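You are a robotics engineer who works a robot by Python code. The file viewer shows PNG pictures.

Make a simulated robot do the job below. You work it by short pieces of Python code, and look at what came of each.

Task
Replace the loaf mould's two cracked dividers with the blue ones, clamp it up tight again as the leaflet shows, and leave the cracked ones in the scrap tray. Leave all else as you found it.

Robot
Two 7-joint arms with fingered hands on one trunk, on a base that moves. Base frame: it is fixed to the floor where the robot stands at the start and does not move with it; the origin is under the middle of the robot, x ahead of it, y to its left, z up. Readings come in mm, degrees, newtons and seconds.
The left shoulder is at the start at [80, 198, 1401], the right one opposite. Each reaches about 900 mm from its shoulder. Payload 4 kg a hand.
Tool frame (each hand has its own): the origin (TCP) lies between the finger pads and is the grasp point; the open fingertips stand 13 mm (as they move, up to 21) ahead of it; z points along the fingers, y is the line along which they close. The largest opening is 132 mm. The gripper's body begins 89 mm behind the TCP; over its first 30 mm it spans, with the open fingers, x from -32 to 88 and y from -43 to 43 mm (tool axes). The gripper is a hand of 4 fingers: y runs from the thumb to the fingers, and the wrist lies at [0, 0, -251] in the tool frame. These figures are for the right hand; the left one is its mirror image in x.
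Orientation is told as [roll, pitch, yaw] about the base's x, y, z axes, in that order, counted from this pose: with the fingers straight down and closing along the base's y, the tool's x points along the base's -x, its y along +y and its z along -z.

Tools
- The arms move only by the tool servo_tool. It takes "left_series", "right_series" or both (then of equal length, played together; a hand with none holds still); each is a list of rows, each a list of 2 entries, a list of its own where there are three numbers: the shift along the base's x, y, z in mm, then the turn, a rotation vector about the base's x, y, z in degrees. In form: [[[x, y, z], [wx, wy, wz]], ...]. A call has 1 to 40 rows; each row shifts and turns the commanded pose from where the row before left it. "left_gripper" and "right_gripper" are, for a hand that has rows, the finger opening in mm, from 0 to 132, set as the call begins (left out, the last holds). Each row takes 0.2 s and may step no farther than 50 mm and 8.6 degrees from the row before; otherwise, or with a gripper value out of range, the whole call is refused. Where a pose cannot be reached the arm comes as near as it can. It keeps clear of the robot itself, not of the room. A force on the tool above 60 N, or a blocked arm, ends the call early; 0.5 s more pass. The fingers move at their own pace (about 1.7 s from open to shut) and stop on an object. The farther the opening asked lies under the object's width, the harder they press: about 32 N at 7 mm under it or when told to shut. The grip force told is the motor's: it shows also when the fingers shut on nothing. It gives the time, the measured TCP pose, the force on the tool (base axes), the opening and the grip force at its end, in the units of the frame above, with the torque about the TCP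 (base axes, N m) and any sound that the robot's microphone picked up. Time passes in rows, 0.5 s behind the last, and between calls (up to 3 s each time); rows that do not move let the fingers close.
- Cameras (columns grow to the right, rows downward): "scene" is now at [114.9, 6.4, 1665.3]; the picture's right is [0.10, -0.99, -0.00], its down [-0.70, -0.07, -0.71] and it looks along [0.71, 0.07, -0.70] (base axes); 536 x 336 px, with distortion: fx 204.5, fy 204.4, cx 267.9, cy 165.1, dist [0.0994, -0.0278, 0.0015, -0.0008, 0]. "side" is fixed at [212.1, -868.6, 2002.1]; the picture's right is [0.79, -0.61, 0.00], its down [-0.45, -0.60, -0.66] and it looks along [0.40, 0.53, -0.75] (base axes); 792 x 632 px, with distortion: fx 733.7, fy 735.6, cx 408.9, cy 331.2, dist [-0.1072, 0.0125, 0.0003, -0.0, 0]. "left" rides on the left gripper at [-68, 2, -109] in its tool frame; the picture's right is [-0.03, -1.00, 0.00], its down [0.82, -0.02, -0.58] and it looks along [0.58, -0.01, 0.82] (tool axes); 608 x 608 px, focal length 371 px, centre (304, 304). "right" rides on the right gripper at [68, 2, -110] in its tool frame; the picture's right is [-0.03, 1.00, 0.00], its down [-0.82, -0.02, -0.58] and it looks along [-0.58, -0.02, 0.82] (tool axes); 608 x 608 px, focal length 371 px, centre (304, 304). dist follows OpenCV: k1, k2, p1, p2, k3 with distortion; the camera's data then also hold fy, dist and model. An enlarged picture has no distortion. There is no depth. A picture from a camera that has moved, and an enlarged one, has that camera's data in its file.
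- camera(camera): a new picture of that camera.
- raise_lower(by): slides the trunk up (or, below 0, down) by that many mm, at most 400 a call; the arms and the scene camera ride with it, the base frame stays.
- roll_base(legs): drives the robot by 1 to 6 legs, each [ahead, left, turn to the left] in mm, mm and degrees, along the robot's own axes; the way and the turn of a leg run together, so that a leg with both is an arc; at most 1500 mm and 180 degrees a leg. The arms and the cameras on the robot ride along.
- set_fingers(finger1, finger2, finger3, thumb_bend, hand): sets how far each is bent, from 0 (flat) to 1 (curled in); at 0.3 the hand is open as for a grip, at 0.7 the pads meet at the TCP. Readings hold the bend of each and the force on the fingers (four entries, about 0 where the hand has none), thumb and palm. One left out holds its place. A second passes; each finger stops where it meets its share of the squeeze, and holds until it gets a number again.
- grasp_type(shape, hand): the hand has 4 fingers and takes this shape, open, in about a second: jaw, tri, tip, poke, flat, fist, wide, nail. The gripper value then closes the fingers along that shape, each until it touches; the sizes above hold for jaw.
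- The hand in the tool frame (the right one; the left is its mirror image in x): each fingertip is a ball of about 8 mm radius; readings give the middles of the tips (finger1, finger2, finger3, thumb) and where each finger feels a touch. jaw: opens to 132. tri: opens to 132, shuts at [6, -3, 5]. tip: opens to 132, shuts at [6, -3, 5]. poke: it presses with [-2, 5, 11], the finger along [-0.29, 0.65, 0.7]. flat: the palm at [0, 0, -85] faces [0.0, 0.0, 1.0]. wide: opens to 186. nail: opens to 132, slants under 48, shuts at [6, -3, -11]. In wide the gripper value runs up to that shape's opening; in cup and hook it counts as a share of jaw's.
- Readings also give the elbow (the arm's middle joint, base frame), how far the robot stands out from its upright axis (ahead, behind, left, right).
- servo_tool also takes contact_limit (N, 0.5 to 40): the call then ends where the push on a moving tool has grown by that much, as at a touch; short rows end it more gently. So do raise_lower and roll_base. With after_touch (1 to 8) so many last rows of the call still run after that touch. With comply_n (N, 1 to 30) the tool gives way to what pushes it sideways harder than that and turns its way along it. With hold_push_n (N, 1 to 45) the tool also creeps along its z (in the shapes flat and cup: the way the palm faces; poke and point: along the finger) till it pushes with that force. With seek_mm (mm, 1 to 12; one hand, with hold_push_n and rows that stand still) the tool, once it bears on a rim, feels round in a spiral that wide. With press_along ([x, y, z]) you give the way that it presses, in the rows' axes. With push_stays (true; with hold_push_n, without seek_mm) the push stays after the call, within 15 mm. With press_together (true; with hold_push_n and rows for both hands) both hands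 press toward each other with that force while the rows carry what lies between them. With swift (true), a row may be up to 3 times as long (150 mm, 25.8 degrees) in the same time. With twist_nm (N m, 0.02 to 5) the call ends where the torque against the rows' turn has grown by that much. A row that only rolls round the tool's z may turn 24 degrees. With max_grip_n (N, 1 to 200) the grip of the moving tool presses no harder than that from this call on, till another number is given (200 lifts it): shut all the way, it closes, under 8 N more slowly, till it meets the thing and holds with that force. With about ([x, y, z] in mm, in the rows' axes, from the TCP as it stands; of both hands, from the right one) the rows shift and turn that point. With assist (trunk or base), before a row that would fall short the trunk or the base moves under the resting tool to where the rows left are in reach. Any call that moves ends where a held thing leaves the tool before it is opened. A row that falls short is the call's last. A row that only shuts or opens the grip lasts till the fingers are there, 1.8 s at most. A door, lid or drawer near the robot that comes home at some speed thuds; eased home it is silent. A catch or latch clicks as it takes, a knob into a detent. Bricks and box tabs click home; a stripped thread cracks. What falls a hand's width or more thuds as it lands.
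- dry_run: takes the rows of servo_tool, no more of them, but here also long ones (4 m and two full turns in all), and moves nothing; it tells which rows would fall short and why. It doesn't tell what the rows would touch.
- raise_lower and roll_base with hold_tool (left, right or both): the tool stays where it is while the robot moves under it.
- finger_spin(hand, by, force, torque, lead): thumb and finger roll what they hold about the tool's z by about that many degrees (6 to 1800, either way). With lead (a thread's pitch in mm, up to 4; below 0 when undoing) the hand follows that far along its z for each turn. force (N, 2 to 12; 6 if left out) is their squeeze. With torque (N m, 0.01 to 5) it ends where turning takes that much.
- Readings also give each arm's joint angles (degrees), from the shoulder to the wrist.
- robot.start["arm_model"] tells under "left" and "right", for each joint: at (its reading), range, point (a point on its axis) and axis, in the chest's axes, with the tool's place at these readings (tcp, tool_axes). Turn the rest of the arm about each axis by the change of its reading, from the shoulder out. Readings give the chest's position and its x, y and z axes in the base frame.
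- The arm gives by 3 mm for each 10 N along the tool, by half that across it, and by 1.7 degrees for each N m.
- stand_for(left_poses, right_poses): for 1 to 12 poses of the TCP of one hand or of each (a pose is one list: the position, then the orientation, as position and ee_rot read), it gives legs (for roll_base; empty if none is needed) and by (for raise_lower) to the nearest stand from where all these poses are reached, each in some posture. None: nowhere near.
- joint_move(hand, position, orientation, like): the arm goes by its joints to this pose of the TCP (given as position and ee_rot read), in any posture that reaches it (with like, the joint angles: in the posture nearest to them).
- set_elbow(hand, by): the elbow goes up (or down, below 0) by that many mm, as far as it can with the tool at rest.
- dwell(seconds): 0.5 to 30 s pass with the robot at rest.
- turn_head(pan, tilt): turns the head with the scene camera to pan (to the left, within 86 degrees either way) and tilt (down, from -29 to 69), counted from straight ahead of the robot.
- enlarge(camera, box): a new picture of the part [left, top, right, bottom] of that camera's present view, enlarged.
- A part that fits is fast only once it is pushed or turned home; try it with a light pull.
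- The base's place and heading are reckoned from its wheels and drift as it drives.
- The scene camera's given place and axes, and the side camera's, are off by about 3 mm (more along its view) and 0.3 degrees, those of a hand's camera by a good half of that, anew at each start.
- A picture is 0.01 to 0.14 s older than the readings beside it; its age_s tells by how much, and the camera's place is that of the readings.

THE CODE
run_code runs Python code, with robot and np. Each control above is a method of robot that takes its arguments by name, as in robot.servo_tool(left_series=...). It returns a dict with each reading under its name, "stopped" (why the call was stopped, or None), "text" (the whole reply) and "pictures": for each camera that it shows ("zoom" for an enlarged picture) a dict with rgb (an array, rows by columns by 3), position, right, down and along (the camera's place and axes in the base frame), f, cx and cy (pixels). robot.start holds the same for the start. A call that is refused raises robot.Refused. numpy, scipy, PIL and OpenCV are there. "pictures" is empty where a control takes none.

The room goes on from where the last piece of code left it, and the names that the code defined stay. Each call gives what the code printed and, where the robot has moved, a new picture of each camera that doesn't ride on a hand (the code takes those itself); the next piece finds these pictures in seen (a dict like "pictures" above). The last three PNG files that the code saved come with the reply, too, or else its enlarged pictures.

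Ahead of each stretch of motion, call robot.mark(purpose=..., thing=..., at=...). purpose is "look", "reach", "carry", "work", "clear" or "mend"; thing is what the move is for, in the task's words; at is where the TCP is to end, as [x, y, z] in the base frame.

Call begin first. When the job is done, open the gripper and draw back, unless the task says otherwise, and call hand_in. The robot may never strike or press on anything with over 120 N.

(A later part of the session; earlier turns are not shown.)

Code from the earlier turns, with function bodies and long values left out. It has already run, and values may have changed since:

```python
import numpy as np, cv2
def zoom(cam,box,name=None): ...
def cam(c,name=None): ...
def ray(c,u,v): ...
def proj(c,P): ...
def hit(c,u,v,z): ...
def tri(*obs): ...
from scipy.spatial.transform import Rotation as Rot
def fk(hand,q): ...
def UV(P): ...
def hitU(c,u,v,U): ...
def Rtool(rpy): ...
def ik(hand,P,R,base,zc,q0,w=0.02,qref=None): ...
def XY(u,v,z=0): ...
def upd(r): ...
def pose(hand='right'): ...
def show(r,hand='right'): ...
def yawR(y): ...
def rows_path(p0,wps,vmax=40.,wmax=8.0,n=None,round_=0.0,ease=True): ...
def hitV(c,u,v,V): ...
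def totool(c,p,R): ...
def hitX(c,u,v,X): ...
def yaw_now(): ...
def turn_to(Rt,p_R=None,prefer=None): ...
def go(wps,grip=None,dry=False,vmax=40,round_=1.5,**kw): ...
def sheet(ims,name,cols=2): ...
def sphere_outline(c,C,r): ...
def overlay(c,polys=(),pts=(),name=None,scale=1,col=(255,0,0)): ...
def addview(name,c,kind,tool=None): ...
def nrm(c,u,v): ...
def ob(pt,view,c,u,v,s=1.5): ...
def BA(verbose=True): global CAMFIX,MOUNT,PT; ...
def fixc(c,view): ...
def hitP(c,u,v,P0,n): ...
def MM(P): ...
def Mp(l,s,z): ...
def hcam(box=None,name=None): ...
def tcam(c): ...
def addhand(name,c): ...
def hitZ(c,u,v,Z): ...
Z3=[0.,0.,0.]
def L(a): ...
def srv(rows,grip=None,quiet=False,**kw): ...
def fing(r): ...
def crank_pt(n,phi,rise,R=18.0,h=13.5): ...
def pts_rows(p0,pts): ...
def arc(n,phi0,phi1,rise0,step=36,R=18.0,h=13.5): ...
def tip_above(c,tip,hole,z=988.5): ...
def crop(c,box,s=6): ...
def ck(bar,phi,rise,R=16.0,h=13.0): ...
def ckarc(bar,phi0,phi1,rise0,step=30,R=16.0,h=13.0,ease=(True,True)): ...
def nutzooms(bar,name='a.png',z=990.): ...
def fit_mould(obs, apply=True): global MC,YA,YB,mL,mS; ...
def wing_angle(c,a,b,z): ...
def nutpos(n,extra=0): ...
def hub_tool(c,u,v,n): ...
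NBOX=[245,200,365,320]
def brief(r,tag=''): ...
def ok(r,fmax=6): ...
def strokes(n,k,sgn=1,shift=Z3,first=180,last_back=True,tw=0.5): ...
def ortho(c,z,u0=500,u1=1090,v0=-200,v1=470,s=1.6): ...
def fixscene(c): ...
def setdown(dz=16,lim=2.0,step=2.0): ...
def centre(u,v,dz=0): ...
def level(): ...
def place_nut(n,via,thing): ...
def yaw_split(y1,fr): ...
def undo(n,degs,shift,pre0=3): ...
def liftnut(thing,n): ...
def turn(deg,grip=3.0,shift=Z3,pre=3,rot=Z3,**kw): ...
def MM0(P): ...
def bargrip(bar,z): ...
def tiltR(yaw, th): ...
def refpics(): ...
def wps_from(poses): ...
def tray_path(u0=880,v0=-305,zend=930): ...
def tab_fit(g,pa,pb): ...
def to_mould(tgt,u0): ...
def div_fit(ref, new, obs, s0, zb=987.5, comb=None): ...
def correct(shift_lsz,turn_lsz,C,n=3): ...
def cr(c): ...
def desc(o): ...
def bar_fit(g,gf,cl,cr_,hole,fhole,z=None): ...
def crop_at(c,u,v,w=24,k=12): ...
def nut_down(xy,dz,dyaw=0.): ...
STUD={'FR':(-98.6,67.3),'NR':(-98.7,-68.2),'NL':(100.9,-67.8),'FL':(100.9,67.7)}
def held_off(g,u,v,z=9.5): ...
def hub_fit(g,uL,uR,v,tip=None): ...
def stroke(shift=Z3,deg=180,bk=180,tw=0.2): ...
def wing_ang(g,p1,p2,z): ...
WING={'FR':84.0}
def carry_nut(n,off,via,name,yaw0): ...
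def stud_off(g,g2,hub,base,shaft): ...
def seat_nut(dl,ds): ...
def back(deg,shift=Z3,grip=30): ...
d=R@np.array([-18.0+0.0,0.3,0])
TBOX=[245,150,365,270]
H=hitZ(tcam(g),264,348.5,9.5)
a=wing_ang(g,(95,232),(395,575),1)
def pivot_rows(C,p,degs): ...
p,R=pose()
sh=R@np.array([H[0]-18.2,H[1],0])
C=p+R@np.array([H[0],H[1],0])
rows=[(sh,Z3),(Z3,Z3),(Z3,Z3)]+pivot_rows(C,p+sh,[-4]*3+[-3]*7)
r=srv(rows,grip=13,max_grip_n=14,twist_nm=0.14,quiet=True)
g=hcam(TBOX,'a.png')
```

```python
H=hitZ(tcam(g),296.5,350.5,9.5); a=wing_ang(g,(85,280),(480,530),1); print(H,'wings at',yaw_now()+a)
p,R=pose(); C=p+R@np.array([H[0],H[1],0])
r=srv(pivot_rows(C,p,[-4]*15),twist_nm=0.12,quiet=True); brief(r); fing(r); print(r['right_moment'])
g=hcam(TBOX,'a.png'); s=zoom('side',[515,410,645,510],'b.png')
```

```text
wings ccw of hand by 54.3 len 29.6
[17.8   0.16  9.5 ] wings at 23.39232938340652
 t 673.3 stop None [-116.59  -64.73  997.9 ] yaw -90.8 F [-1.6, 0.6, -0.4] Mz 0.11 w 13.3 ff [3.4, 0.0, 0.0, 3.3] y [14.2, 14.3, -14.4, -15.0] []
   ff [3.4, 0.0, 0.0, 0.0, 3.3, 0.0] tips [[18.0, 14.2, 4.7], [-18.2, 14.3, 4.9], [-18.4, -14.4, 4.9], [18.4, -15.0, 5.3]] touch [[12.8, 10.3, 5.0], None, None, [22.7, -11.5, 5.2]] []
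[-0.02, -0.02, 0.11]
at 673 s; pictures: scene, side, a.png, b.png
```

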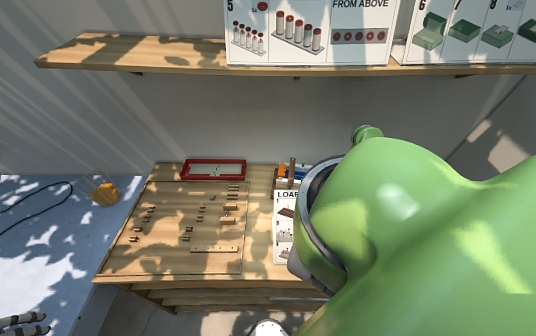

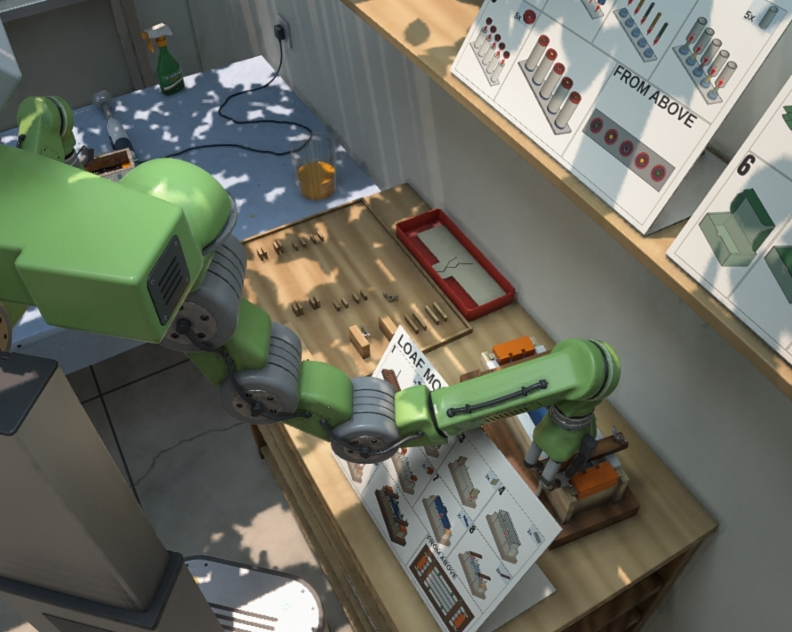

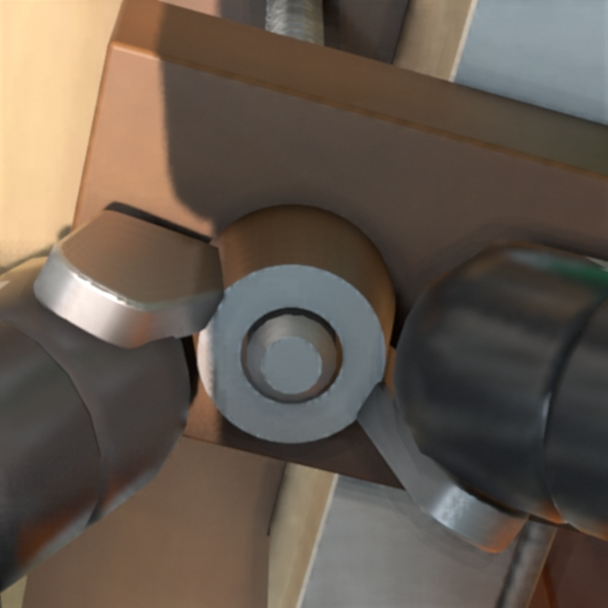

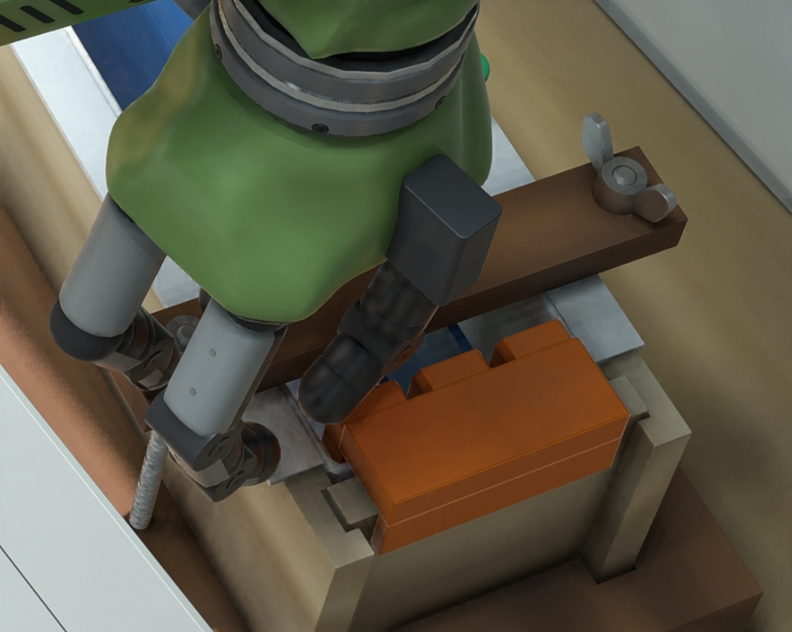

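```python
H=hub_fit(g,198,386,353.5,(291.5,365)); a=wing_ang(g,(75,285),(480,530),1); print('wings at',yaw_now()+a)
found=[]
def walk(o,path,depth=0):
    if depth>3: return
    if isinstance(o,dict):
        if 'rgb' in o: found.append((path,o)); return
        for k,v in o.items(): walk(v,path+'[%r]'%k,depth+1)
    elif isinstance(o,(list,tuple)):
        for i,v in enumerate(o[:40]): walk(v,path+'[%d]'%i,depth+1)
for k,v in list(globals().items()):
    if not k.startswith('_') and k not in('found',): walk(v,k)
seen_ids=set(); uniq=[]
for pth,o in found:
    if id(o['rgb']) in seen_ids: continue
    seen_ids.add(id(o['rgb'])); uniq.append((pth,o))
for i,(pth,o) in enumerate(uniq):
    P=np.array(o['position']); 
    if o['rgb'].shape[:2]==(608,608): print(i,pth,round(o['f']),np.round(MM(P)))
```

```text
hub [17.11 -0.16 10.66] tip above hub 1.92
wings ccw of hand by 55.4 len 29.9
wings at -35.35462479363932
5 L0 371 [ 313. -246. 1307.]
6 R0 371 [ -58. -606. 1095.]
15 zl 626 [ 313. -246. 1307.]
16 zl2 940 [ 313. -246. 1307.]
20 zb 1327 [ 313. -246. 1307.]
26 ST['pictures']['right'] 371 [ -58. -606. 1095.]
27 ST['pictures']['left'] 371 [ 313. -246. 1307.]
31 R1 371 [ 478. -331. 1158.]
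35 rz1 705 [ 478. -331. 1158.]
37 zf 842 [ 478. -331. 1158.]
40 R2 371 [ 146.    1. 1149.]
41 r2z 626 [ 146.    1. 1149.]
42 r2a 2211 [ 146.    1. 1149.]
43 r2b 2211 [ 146.    1. 1149.]
44 r2c 902 [ 146.    1. 1149.]
47 T 1879 [ 210. -874. -107.]
48 ft 980 [ 146.    1. 1149.]
49 Tf 980 [ 208. -873. -108.]
52 r2d 1410 [ 146.    1. 1149.]
53 g1 1879 [-164.  -74. 1106.]
54 R3 371 [ 158.   63. 1107.]
55 gz 1735 [ -32.   71. 1105.]
56 g2 1879 [-165.  -69. 1122.]
57 g3 1074 [ 155.   52. 1106.]
58 g4 1074 [ 154.   55. 1106.]
59 g5 1074 [  28.   61. 1106.]
60 R4 371 [  28.   61. 1106.]
61 g5z 3759 [  28.   61. 1106.]
62 g6 1074 [ 159.   66. 1106.]
63 g6z 3759 [ 159.   66. 1106.]
65 k1 371 [ 157.   65. 1134.]
67 g7 1074 [ 143.   57. 1109.]
68 g7z 3637 [ 143.   57. 1109.]
69 k2 371 [ 141.  -19. 1133.]
70 k3 371 [ 139.  -20. 1106.]
71 k4 371 [ 126.   -0. 1106.]
72 nz[0] 2211 [ 128.   -6. 1108.]
73 nz[1] 2211 [ 128.   -6. 1108.]
74 k5 371 [ 128.   -6. 1108.]
75 gz2 3759 [ 104. -131. 1117.]
76 R5 371 [ 137.   -6. 1143.]
77 r5a 940 [ 137.   -6. 1143.]
78 r5b 940 [ 137.   -6. 1143.]
79 r5c 867 [ 137.   -6. 1143.]
82 g 1879 [ -52.  -80. 1105.]
86 NUTPIC['FL'] 1128 [ 504. -169. 1011.]
87 NUTPIC['NL'] 1128 [ 367. -170. 1010.]
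88 NUTPIC['FR'] 1128 [ 360. -216. 1011.]
89 NUTPIC['NR'] 1128 [ 351. -259. 1010.]
90 R6 371 [ -31.  -66. 1107.]
91 t 1128 [ 524. -335. 1064.]
92 R7 371 [ 351. -259. 1010.]
96 R8 371 [ 104. -125. 1106.]
97 BARREF['L'][0] 371 [ 104. -127. 1089.]
98 BARREF['L'][1] 940 [ 104. -127. 1089.]
99 BARREF['L'][3] 371 [ 105. -128. 1125.]
100 BARREF['R'][0] 371 [ -97. -128. 1087.]
101 BARREF['R'][1] 940 [ -97. -128. 1087.]
102 BARREF['R'][3] 371 [ -96. -129. 1123.]
103 BARPIC 371 [ 334. -334. 1043.]
104 R9 371 [ -98. -126. 1105.]
105 BARPIC2 371 [ 332. -334. 1056.]
108 R10 371 [ -65.  -16. 1114.]
109 gL 1504 [ -67.   14. 1114.]
110 TL 1504 [ 210. -874. -107.]
111 DREF['N']['full'] 371 [ -67.  -13. 1099.]
112 DREF['N']['mid'] 1128 [ -67.  -13. 1099.]
113 DREF['N']['end'] 1504 [ -67.  -13. 1099.]
114 DREF['F']['full'] 371 [ -66.   12. 1100.]
115 DREF['F']['mid'] 1128 [ -66.   12. 1100.]
116 DREF['F']['end'] 1504 [ -66.   12. 1100.]
117 f1 371 [ -66.  -13. 1130.]
118 DN['full'] 371 [ -67.  -13. 1191.]
119 DN['end'] 1504 [ -67.  -13. 1191.]
120 DN['top'] 1128 [ -67.  -13. 1191.]
126 R11 371 [ 529. -292. 1079.]
127 p1 1128 [ 527. -294. 1064.]
128 p2 1128 [ 529. -294. 1062.]
129 p3 1504 [ 529. -294. 1062.]
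130 BN['full'] 371 [ -69.  -12. 1191.]
131 BN['end'] 1504 [ -69.  -12. 1191.]
132 BN['top'] 1128 [ -69.  -12. 1191.]
137 BN2['full'] 371 [ -68.  -14. 1184.]
138 BN2['end'] 1504 [ -68.  -14. 1184.]
139 BN2['top'] 1128 [ -68.  -14. 1184.]
144 R12 371 [ -67.   14. 1114.]
145 m 1128 [ -66.   12. 1122.]
146 DF['full'] 371 [ -66.   13. 1189.]
147 DF['end'] 1504 [ -66.   13. 1189.]
148 DF['top'] 1128 [ -66.   13. 1189.]
154 f 371 [ 524. -335. 1064.]
155 BF['full'] 371 [ -69.   14. 1191.]
156 BF['end'] 1504 [ -69.   14. 1191.]
157 BF['top'] 1128 [ -69.   14. 1191.]
162 BF2['full'] 371 [ -66.   13. 1186.]
163 BF2['end'] 1504 [ -66.   13. 1186.]
164 BF2['top'] 1128 [ -66.   13. 1186.]
169 gf 371 [ 351. -255. 1000.]
171 GREF_blocks 371 [ 361. -213. 1002.]
172 g0 1879 [-166.   70. 1107.]
at 673 s; pictures: none, as the robot has not moved
```

```python
def lab(im,t):
    im=np.ascontiguousarray(im).copy(); cv2.putText(im,t,(10,30),cv2.FONT_HERSHEY_SIMPLEX,1,(255,255,0),2); return im
sheet([lab(uniq[i][1]['rgb'],uniq[i][0]) for i in (42,43,52,55,61,63)],'a.png',3)
sheet([lab(uniq[i][1]['rgb'],uniq[i][0]) for i in (68,72,73,75,57,58)],'b.png',3)
```

```text
at 673 s; pictures: a.png, b.png
```

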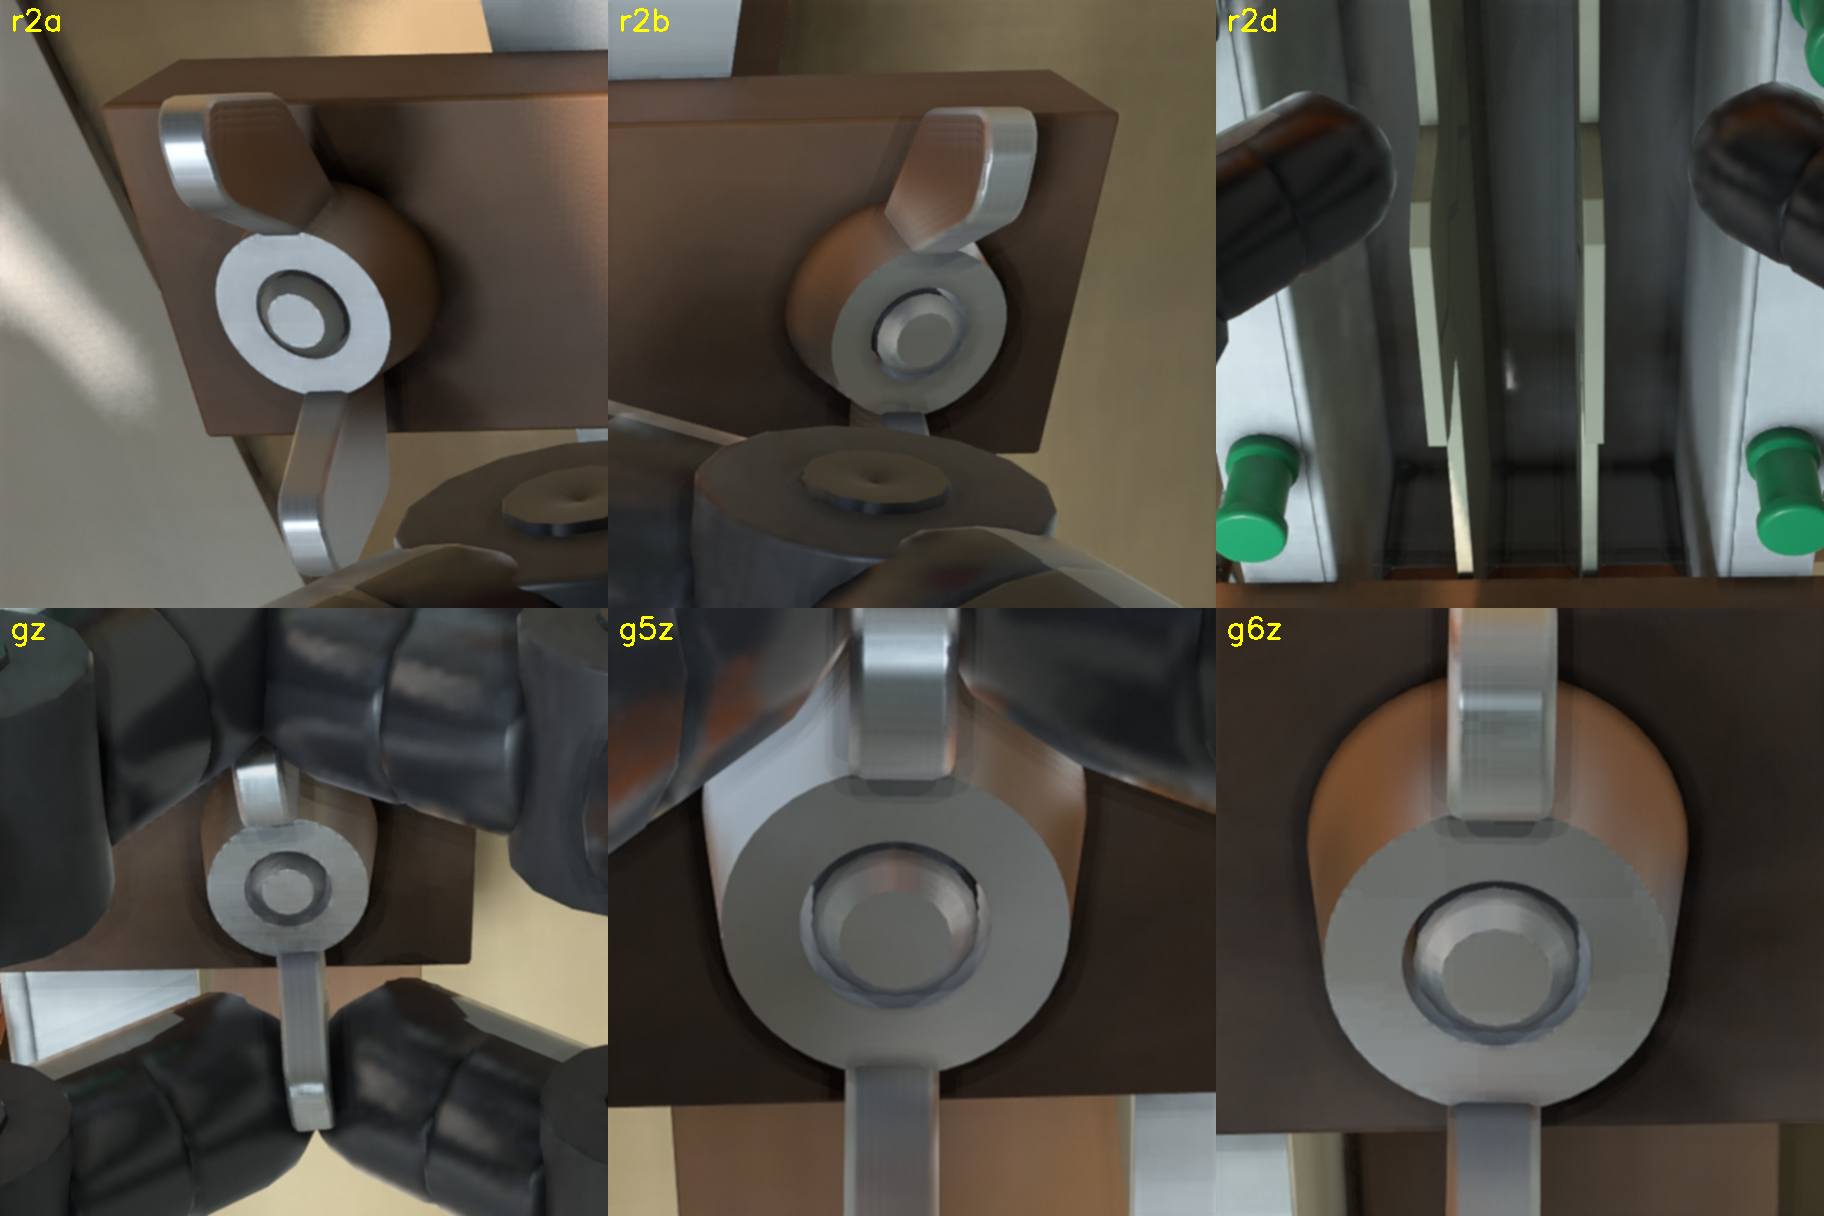

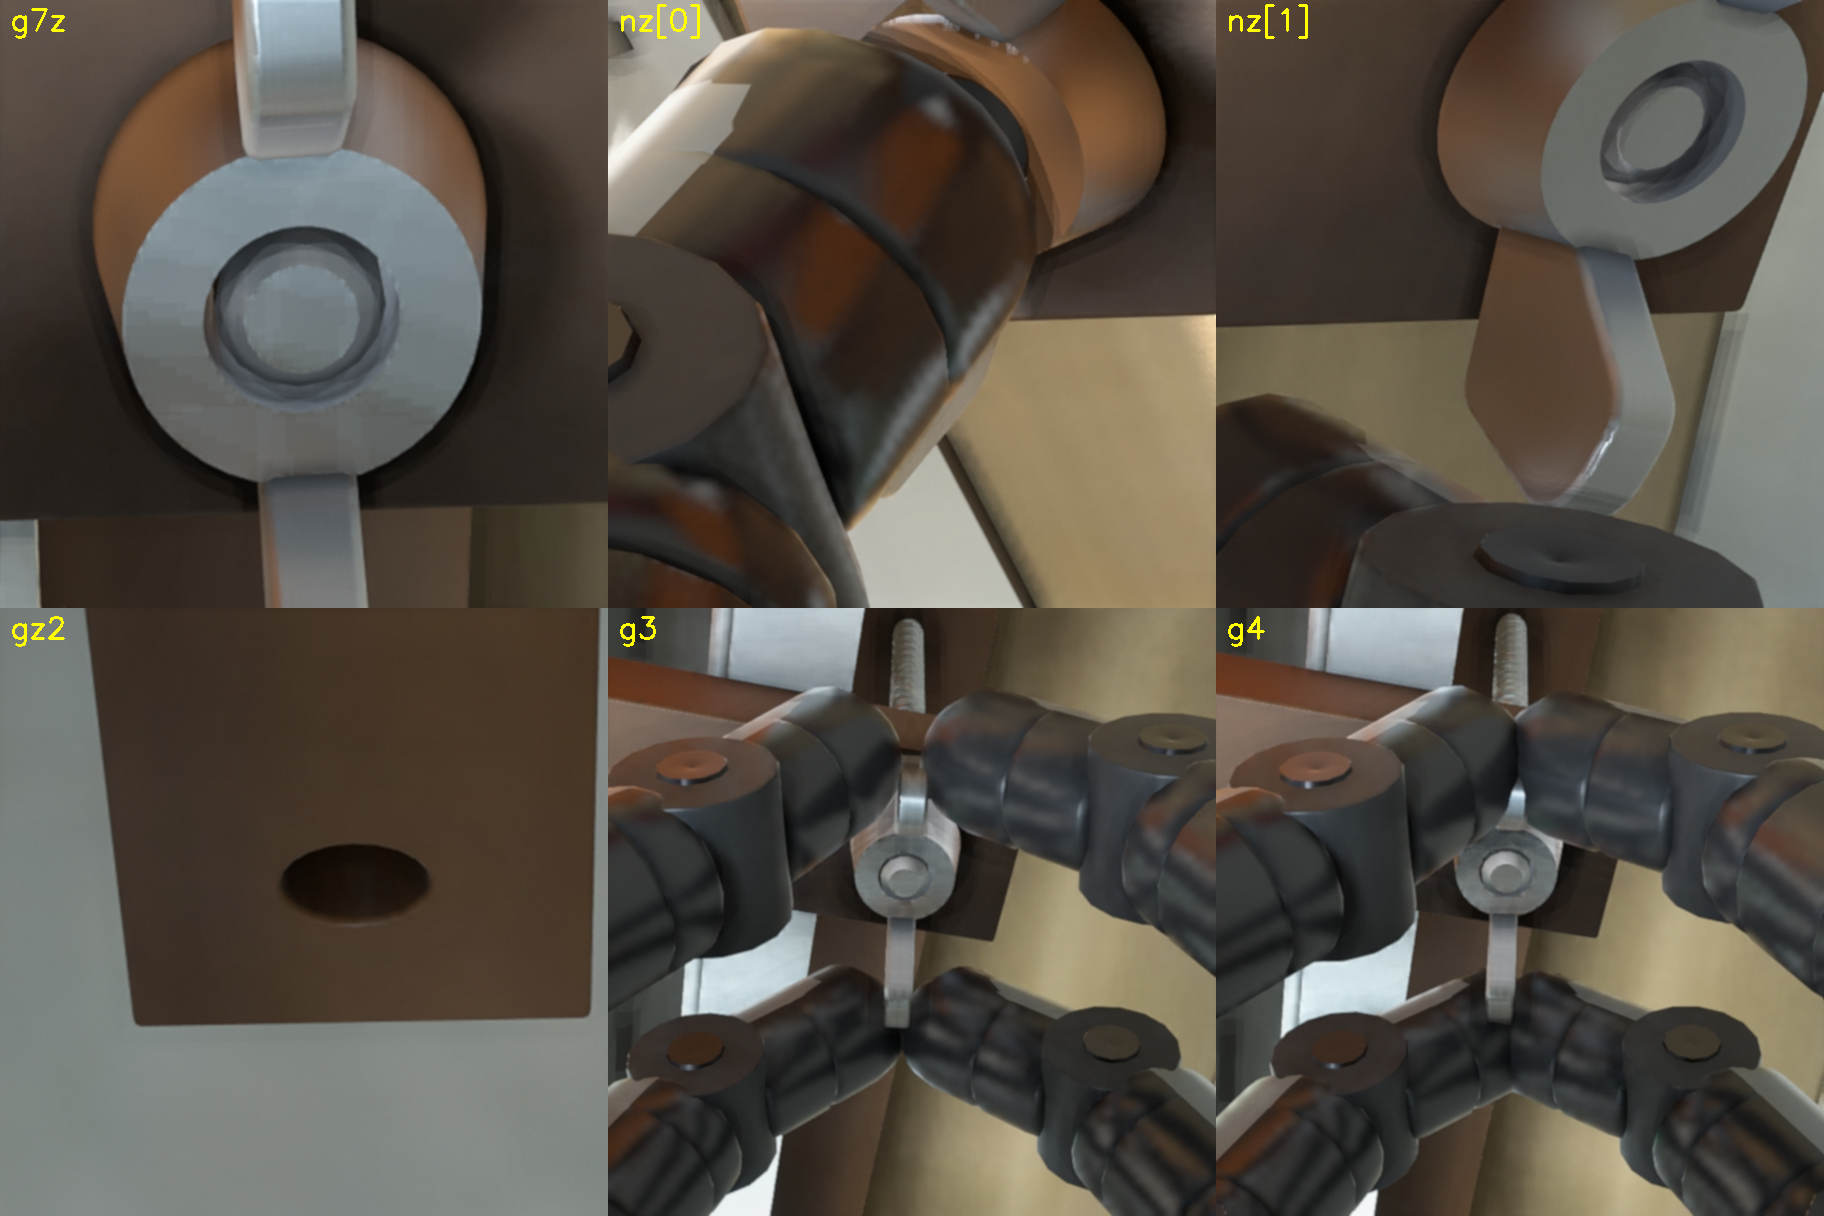

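```python
def torque_est(r,C):
    p=np.array(r['right_position']); M=np.array(r['right_moment'])+np.cross((p-C)/1000,r['right_ft_force'])
    ff=r['right_finger forces']; print('   torque about stud %.3f, by fingers %.3f'%(M[2],(ff[0]+ff[4])*0.0122))
H=hitZ(tcam(g),292,353.5,9.5); p,R=pose(); C=p+R@np.array([H[0],H[1],0]); torque_est(r,C)
r=srv(pivot_rows(C,p,[-4]*13),twist_nm=0.1,quiet=True); brief(r); fing(r); torque_est(r,C); print(r['right_joint angles'])
g=hcam(TBOX,'a.png'); s=zoom('side',[515,410,645,510],'b.png')
```

```text
torque about stud 0.082, by fingers 0.082
 t 676.7 stop None [-113.74  -79.8   998.  ] yaw -142.9 F [-3.2, 0.1, -0.2] Mz 0.17 w 13.1 ff [4.5, 0.1, 0.0, 7.5] y [14.2, 14.3, -14.4, -14.5] []
   ff [4.5, 0.1, 0.0, 0.1, 7.5, 0.1] tips [[18.0, 14.2, 4.7], [-18.2, 14.3, 4.9], [-18.4, -14.4, 4.9], [18.9, -14.5, 5.1]] touch [[13.4, 11.7, 4.6], None, None, [23.4, -13.0, 5.6]] []
   torque about stud 0.134, by fingers 0.146
[76.7, 19.1, 11.4, 87.8, 105.6, 164.3, 122.1]
at 677 s; pictures: scene, side, a.png, b.png
```

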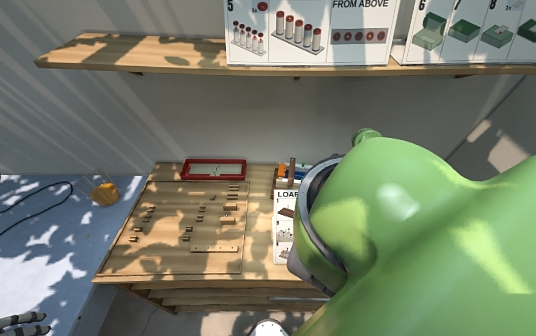

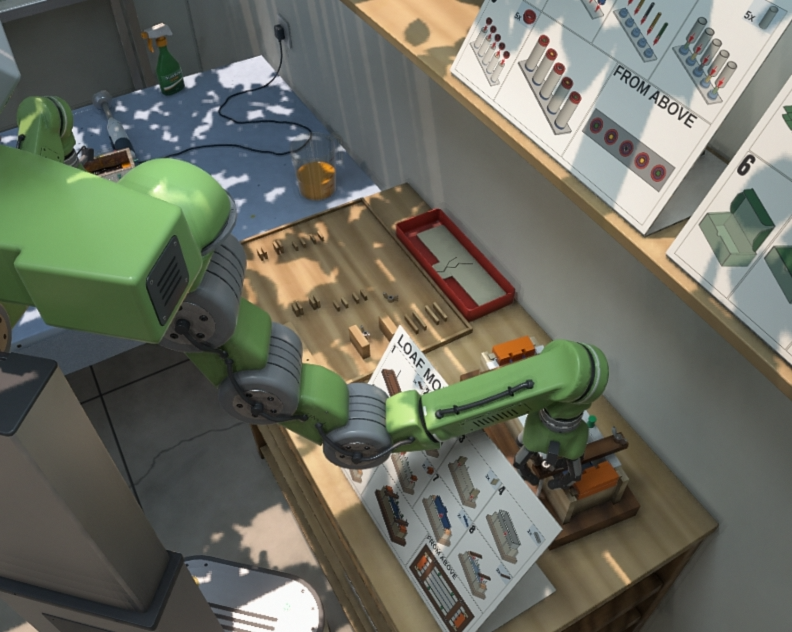

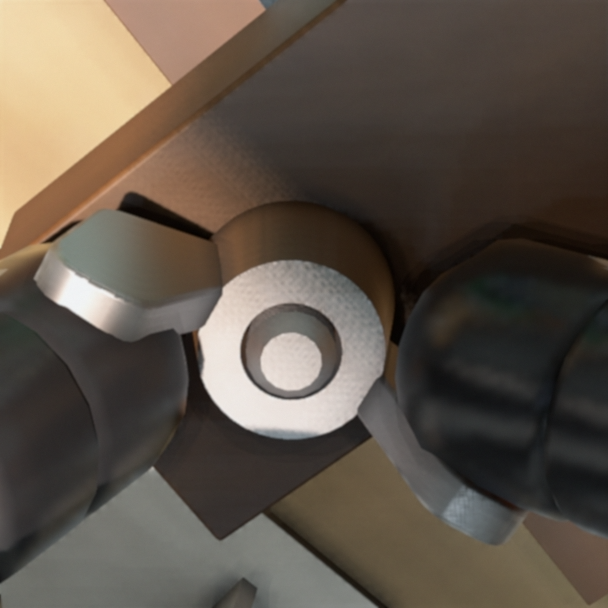

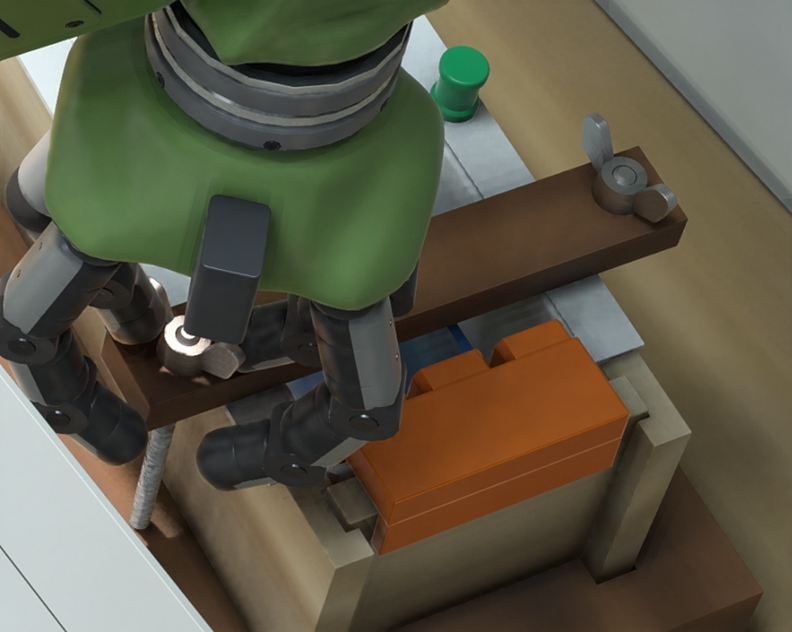

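```python
H=hitZ(tcam(g),291.5,350,9.5); a=wing_ang(g,(75,280),(480,520),1); print('wings at',yaw_now()+a)
p,R=pose(); C=p+R@np.array([H[0]-0.25,H[1],0]); rows=pivot_rows(C,p,[-4]*5); rows[0]=(rows[0][0]+R@np.array([-.25,0,0]),rows[0][1])
print(robot.dry_run(right_series=[[L(a_),L(b_)] for a_,b_ in rows])['text'].split('\n')[0])
r=srv(rows,twist_nm=0.08,quiet=True); brief(r); fing(r); torque_est(r,C); print(r['right_joint angles'])
g=hcam(TBOX,'a.png'); s=zoom('side',[490,400,650,530],'b.png')
```

```text
wings ccw of hand by 56.1 len 29.6
wings at -86.84892630235885
every row is in reach
 t 678.1 stop None [-109.5   -83.52  999.6 ] yaw -162.6 F [-2.0, 2.0, -1.2] Mz 0.23 w 13.5 ff [5.7, 0.0, 0.0, 8.3] y [14.8, 14.3, -14.4, -14.5] []
   ff [5.7, 0.0, 0.0, 0.0, 8.3, 0.0] tips [[18.7, 14.8, 5.7], [-18.2, 14.3, 4.9], [-18.4, -14.4, 4.9], [18.9, -14.5, 5.1]] touch [[12.9, 12.3, 5.1], None, None, [23.4, -12.0, 5.2]] []
   torque about stud 0.186, by fingers 0.171
[76.3, 16.5, 14.9, 87.1, 104.9, 164.9, 141.7]
at 678 s; pictures: scene, side, a.png, b.png
```

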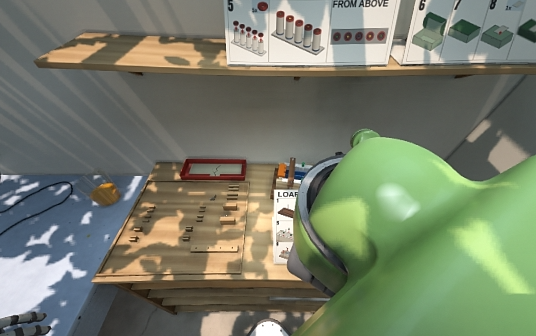

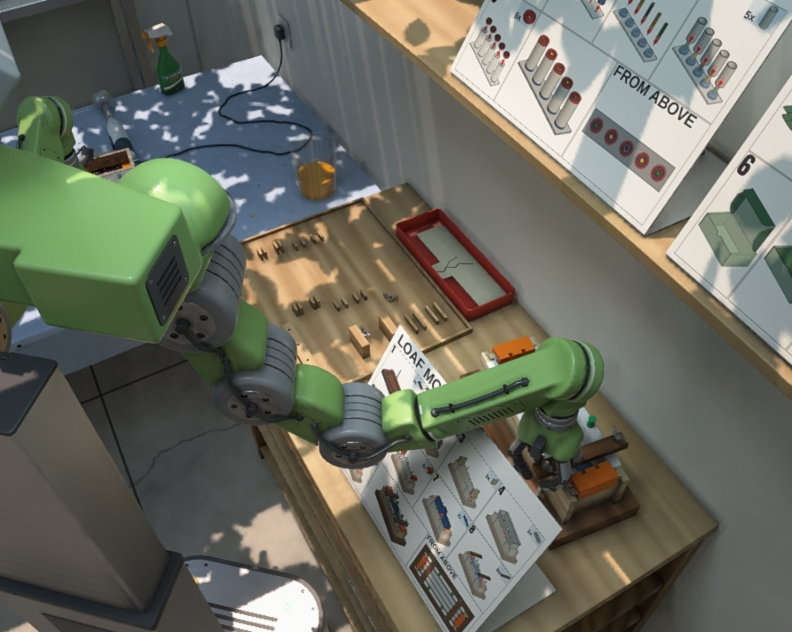

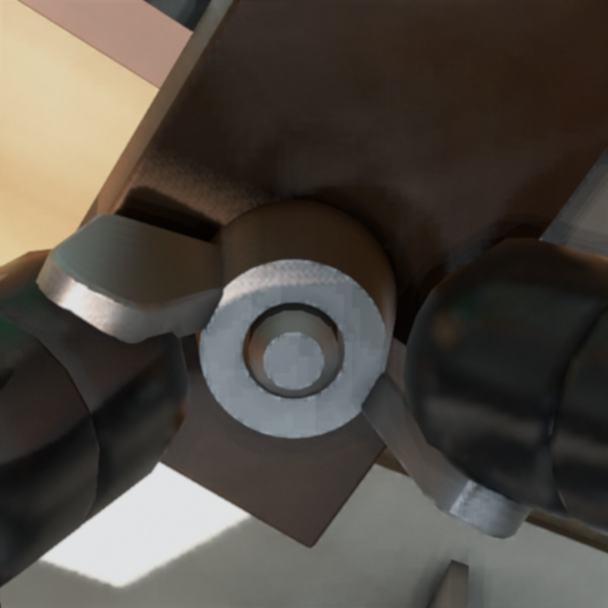

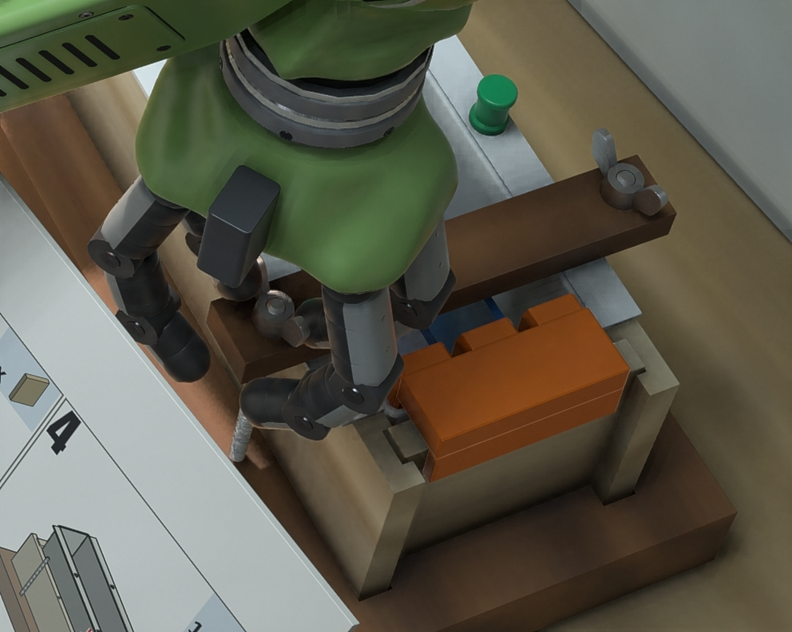

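```python
WING['NR']=-106
def straddle_pose(n,yaw,z): 
    Rt=yawR(yaw); return Mp(*STUD[n],z)-18.2*Rt[:,0],Rt
p=pose()[0]; robot.mark(purpose='clear',thing='wing nut (near right)',at=L(p+[0,0,22]))
rows=pivot_rows(C,p,[3,3]); rows+=[((0,0,4),Z3),((0,0,9),(0,0,2)),((0,0,10),(0,0,5))]
r=srv(rows,grip=26,quiet=True); brief(r)
STUD['FR']=(-99.3,67.2); STUD['NR']=(-98.8,-68.3)
T1,R1_=straddle_pose('FR',48,1022); p=pose()[0]; y0=yaw_now()
wp=wps_from([(p*.67+T1*.33+[0,0,3],yawR(y0+(48-y0)*.33)),(p*.33+T1*.67+[0,0,3],yawR(y0+(48-y0)*.67)),(T1,R1_),(T1-[0,0,9],R1_)])
if ok(r) and go(wp,dry=True,vmax=30,round_=.8):
    robot.mark(purpose='reach',thing='wing nut (far right)',at=L(T1-[0,0,23]))
    r=go(wp,grip=28,vmax=30,round_=.8); brief(r)
    g=hcam([245,135,365,255],'a.png'); s=zoom('side',[515,410,645,510],'b.png')
```

```text
t 679.6 stop None [-110.82  -83.03 1022.3 ] yaw -149.8 F [0.7, 0.8, 0.1] Mz 0.0 w 26.3 ff [0.0, 0.0, 0.0, 0.0] y [21.4, 21.5, -21.6, -21.2] []
every row is in reach
t 685.6 stop: None | p [896.9, -542.8, 1011.7] rot [0.3, 0.1, 47.7] F [0.3, -0.1, 0.3] M [0.01, 0.0, 0.02] w 27.9 g 0.1
   q [68.9, 47.3, 20.3, 26.8, 141.4, 116.1, -24.9] elbow [623.7, -398.2, 1278.7] chest [182.6, -161.9, 1423.7]
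 t 685.6 stop None [ -84.28   75.29 1011.7 ] yaw 47.7 F [0.3, -0.1, 0.3] Mz 0.02 w 27.9 ff [0.0, 0.0, 0.0, 0.1] y [22.0, 22.0, -22.1, -22.2] []
at 686 s; pictures: scene, side, a.png, b.png
```

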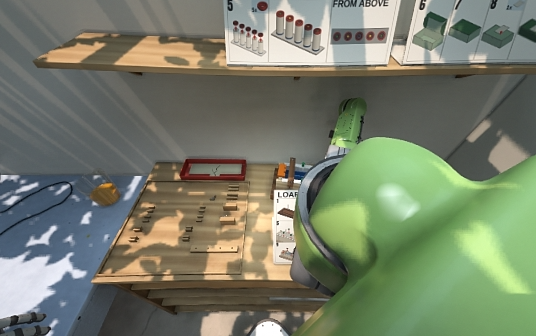

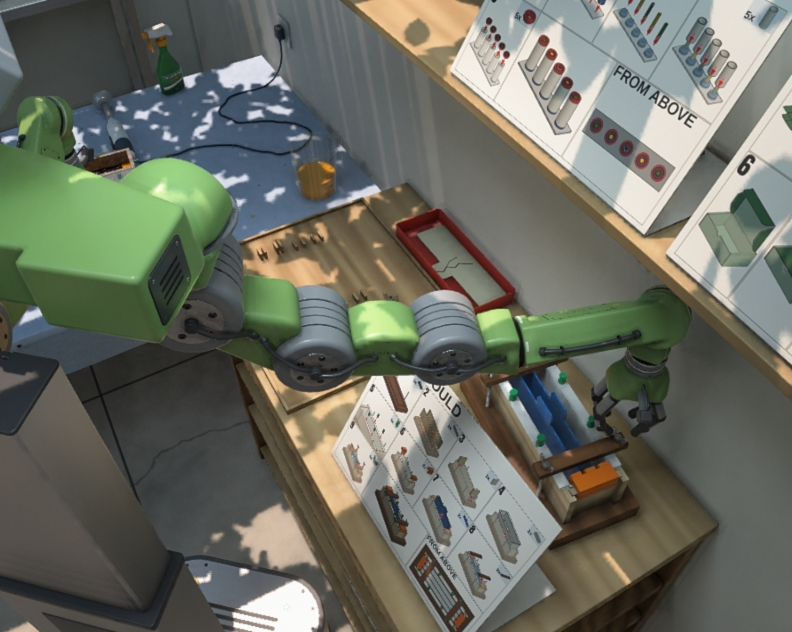

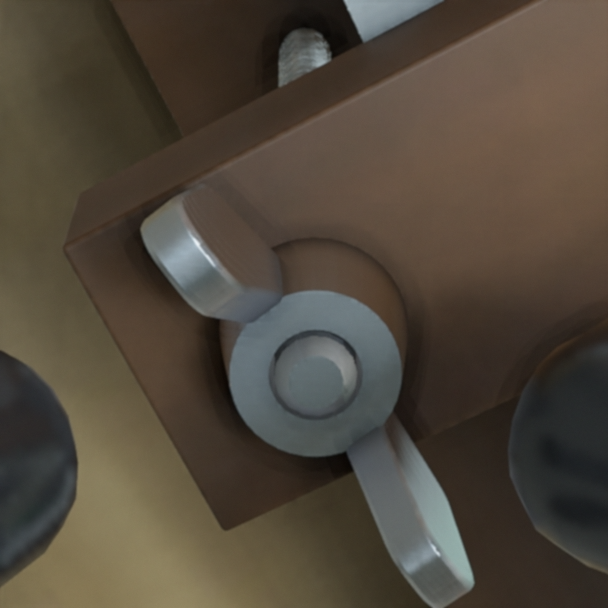

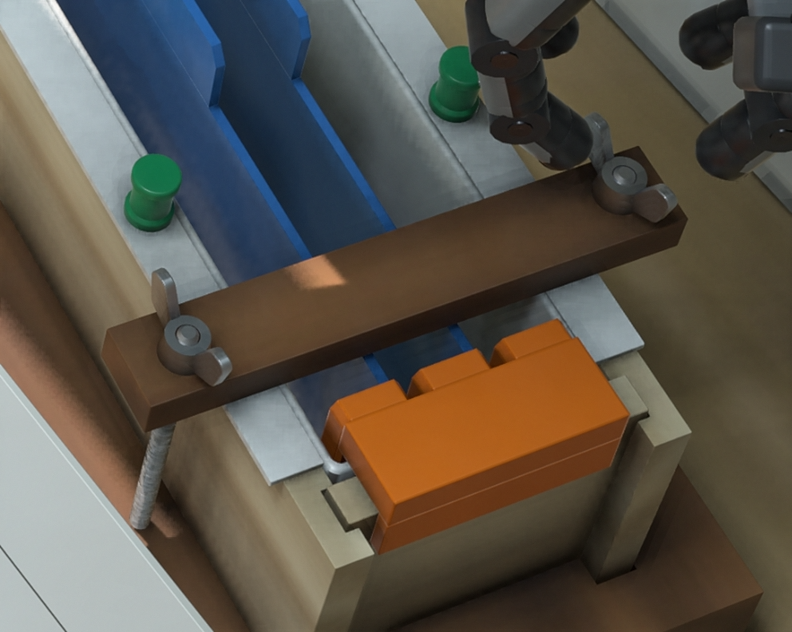

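```python
H=hub_fit(g,229,403,373,(314.5,380.5)); zh=(H[2]+pose()[0][2]-989.3)/2; H=hitZ(tcam(g),316,373,zh); print(H); a=wing_ang(g,(175,250),(432,575),zh-8.5); print('wings at',yaw_now()+a)
p,R=pose(); d=R@np.array([H[0]-18.1,H[1],H[2]-9.6]); lv=level()
r=srv([(d*.4,lv*.5),(d*.4,lv*.5),(d*.2,Z3)],quiet=True,grip=22); brief(r)
g=hcam(TBOX,'a.png')
```

```text
hub [16.43  1.47 22.52] tip above hub 1.44
[16.45  1.48 22.46]
wings ccw of hand by 35.6 len 29.1
wings at 83.29267542016203
 t 686.6 stop None [-81.5   75.53 998.5 ] yaw 47.8 F [-0.1, -0.2, -0.6] Mz 0.0 w 20.8 ff [0.0, 0.0, 0.0, 0.0] y [18.7, 19.0, -19.1, -19.1] []
at 687 s; pictures: scene, side, a.png
```

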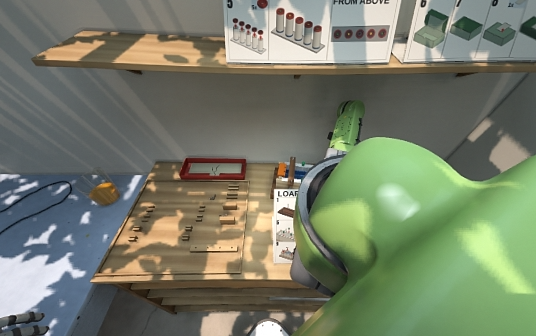

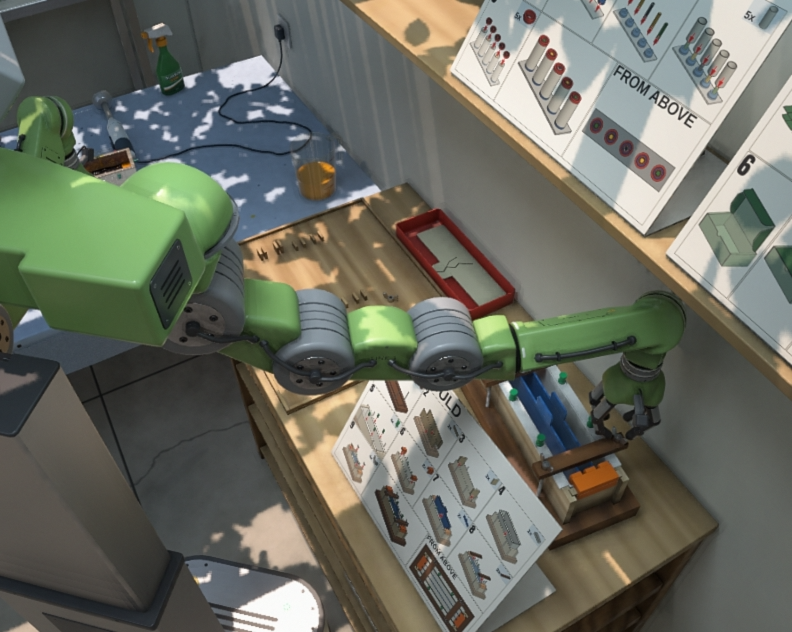

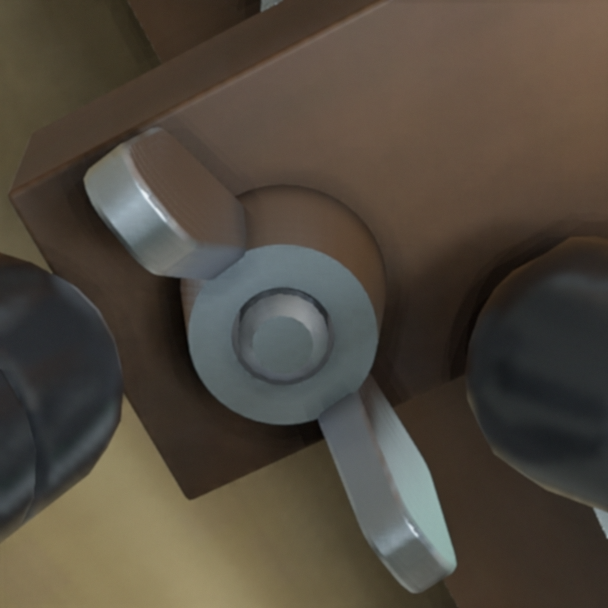

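```python
H=hub_fit(g,188.5,378.5,334,(282.5,342.5)); H=hitZ(tcam(g),283.5,334,9.5); H0=hitZ(tcam(g),295,351,9.5); print(H,H0)
robot.mark(purpose='work',thing='wing nut (far right)',at=L(straddle_pose('FR',-155,998.5)[0]))
p,R=pose(); sh=R@np.array([H[0]-H0[0],H[1]-H0[1],0]); C=p+R@np.array([H[0],H[1],0])
rows=[(sh,Z3),(Z3,Z3)]+pivot_rows(C,p+sh,[-4,-7]+[-8]*14+[-5,-3])
r=srv(rows,grip=13,max_grip_n=14,twist_nm=0.16,quiet=True); brief(r); fing(r); torque_est(r,C); print(r['right_joint angles'])
g=hcam(TBOX,'a.png'); s=zoom('side',[515,410,645,510],'b.png')
```

```text
hub [18.69 -0.67 10.15] tip above hub 1.44
[18.95 -0.66  9.5 ] [17.76  0.06  9.5 ]
 t 691.7 stop stopped in row 19 (right hand): the torque grew by the amount asked; the commanded pose is now the measured one [-115.75   76.94  998.4 ] yaw -75.4 F [-1.6, 0.5, -0.5] Mz 0.17 w 13.8 ff [4.9, 0.0, 0.0, 5.2] y [15.1, 14.3, -13.8, -14.3] []
   ff [4.9, 0.0, 0.0, 0.0, 5.2, 0.0] tips [[17.1, 15.1, 5.2], [-18.1, 14.3, 4.5], [-17.8, -13.8, 5.2], [17.6, -14.3, 5.1]] touch [[14.0, 10.8, 4.6], None, None, [23.1, -12.9, 4.6]] []
   torque about stud 0.142, by fingers 0.123
[71.6, 56.2, 2.0, 35.7, 141.5, 115.6, 95.9]
at 692 s; pictures: scene, side, a.png, b.png
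```

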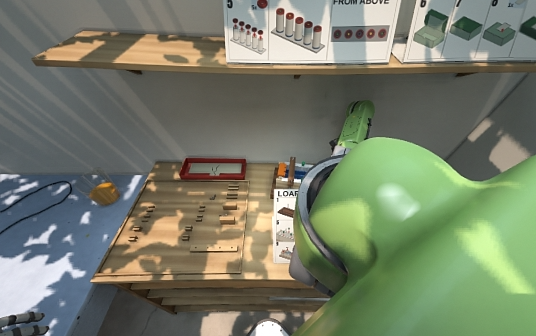

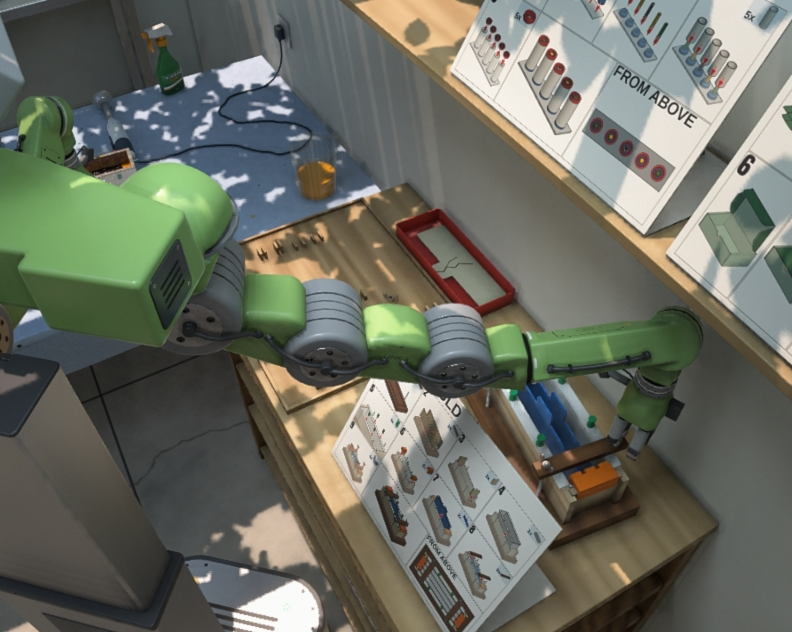

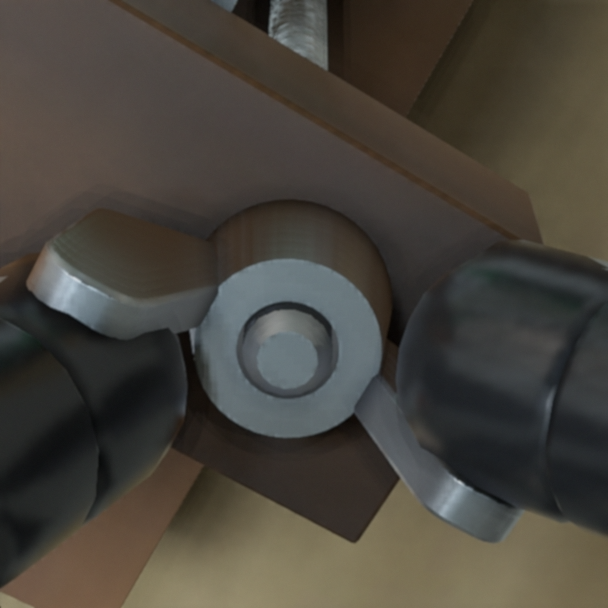

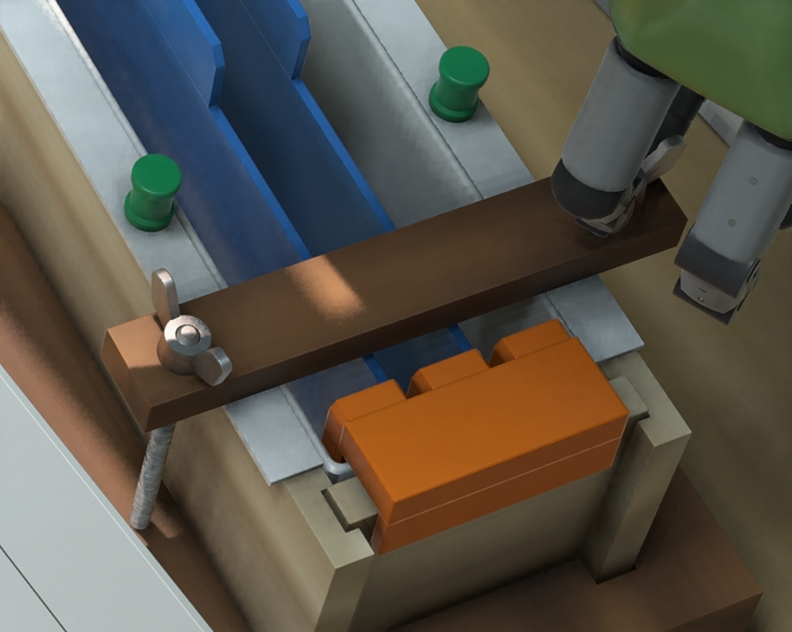

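```python
H=hitZ(tcam(g),288,348.5,9.5); p,R=pose(); C=p+R@np.array([H[0],H[1],0])
r=srv(pivot_rows(C,p,[-3]+[-4]*8),twist_nm=0.09,quiet=True); brief(r); fing(r); torque_est(r,C)
g=hcam(TBOX,'a.png'); s=zoom('side',[515,410,645,510],'b.png')
```

```text
t 694.3 stop stopped in row 8 (right hand): the torque grew by the amount asked; the commanded pose is now the measured one [-117.38   68.36  998.2 ] yaw -102.7 F [-0.9, -0.4, -2.0] Mz 0.18 w 14.2 ff [6.5, 0.0, 0.0, 8.2] y [15.1, 14.3, -13.8, -14.8] []
   ff [6.5, 0.0, 0.0, 0.0, 8.2, 0.0] tips [[17.1, 15.1, 5.2], [-18.1, 14.3, 4.5], [-17.8, -13.8, 5.2], [18.3, -14.8, 4.9]] touch [[13.6, 12.3, 4.8], None, None, [24.0, -11.7, 5.7]] []
   torque about stud 0.167, by fingers 0.179
at 694 s; pictures: scene, side, a.png, b.png
```

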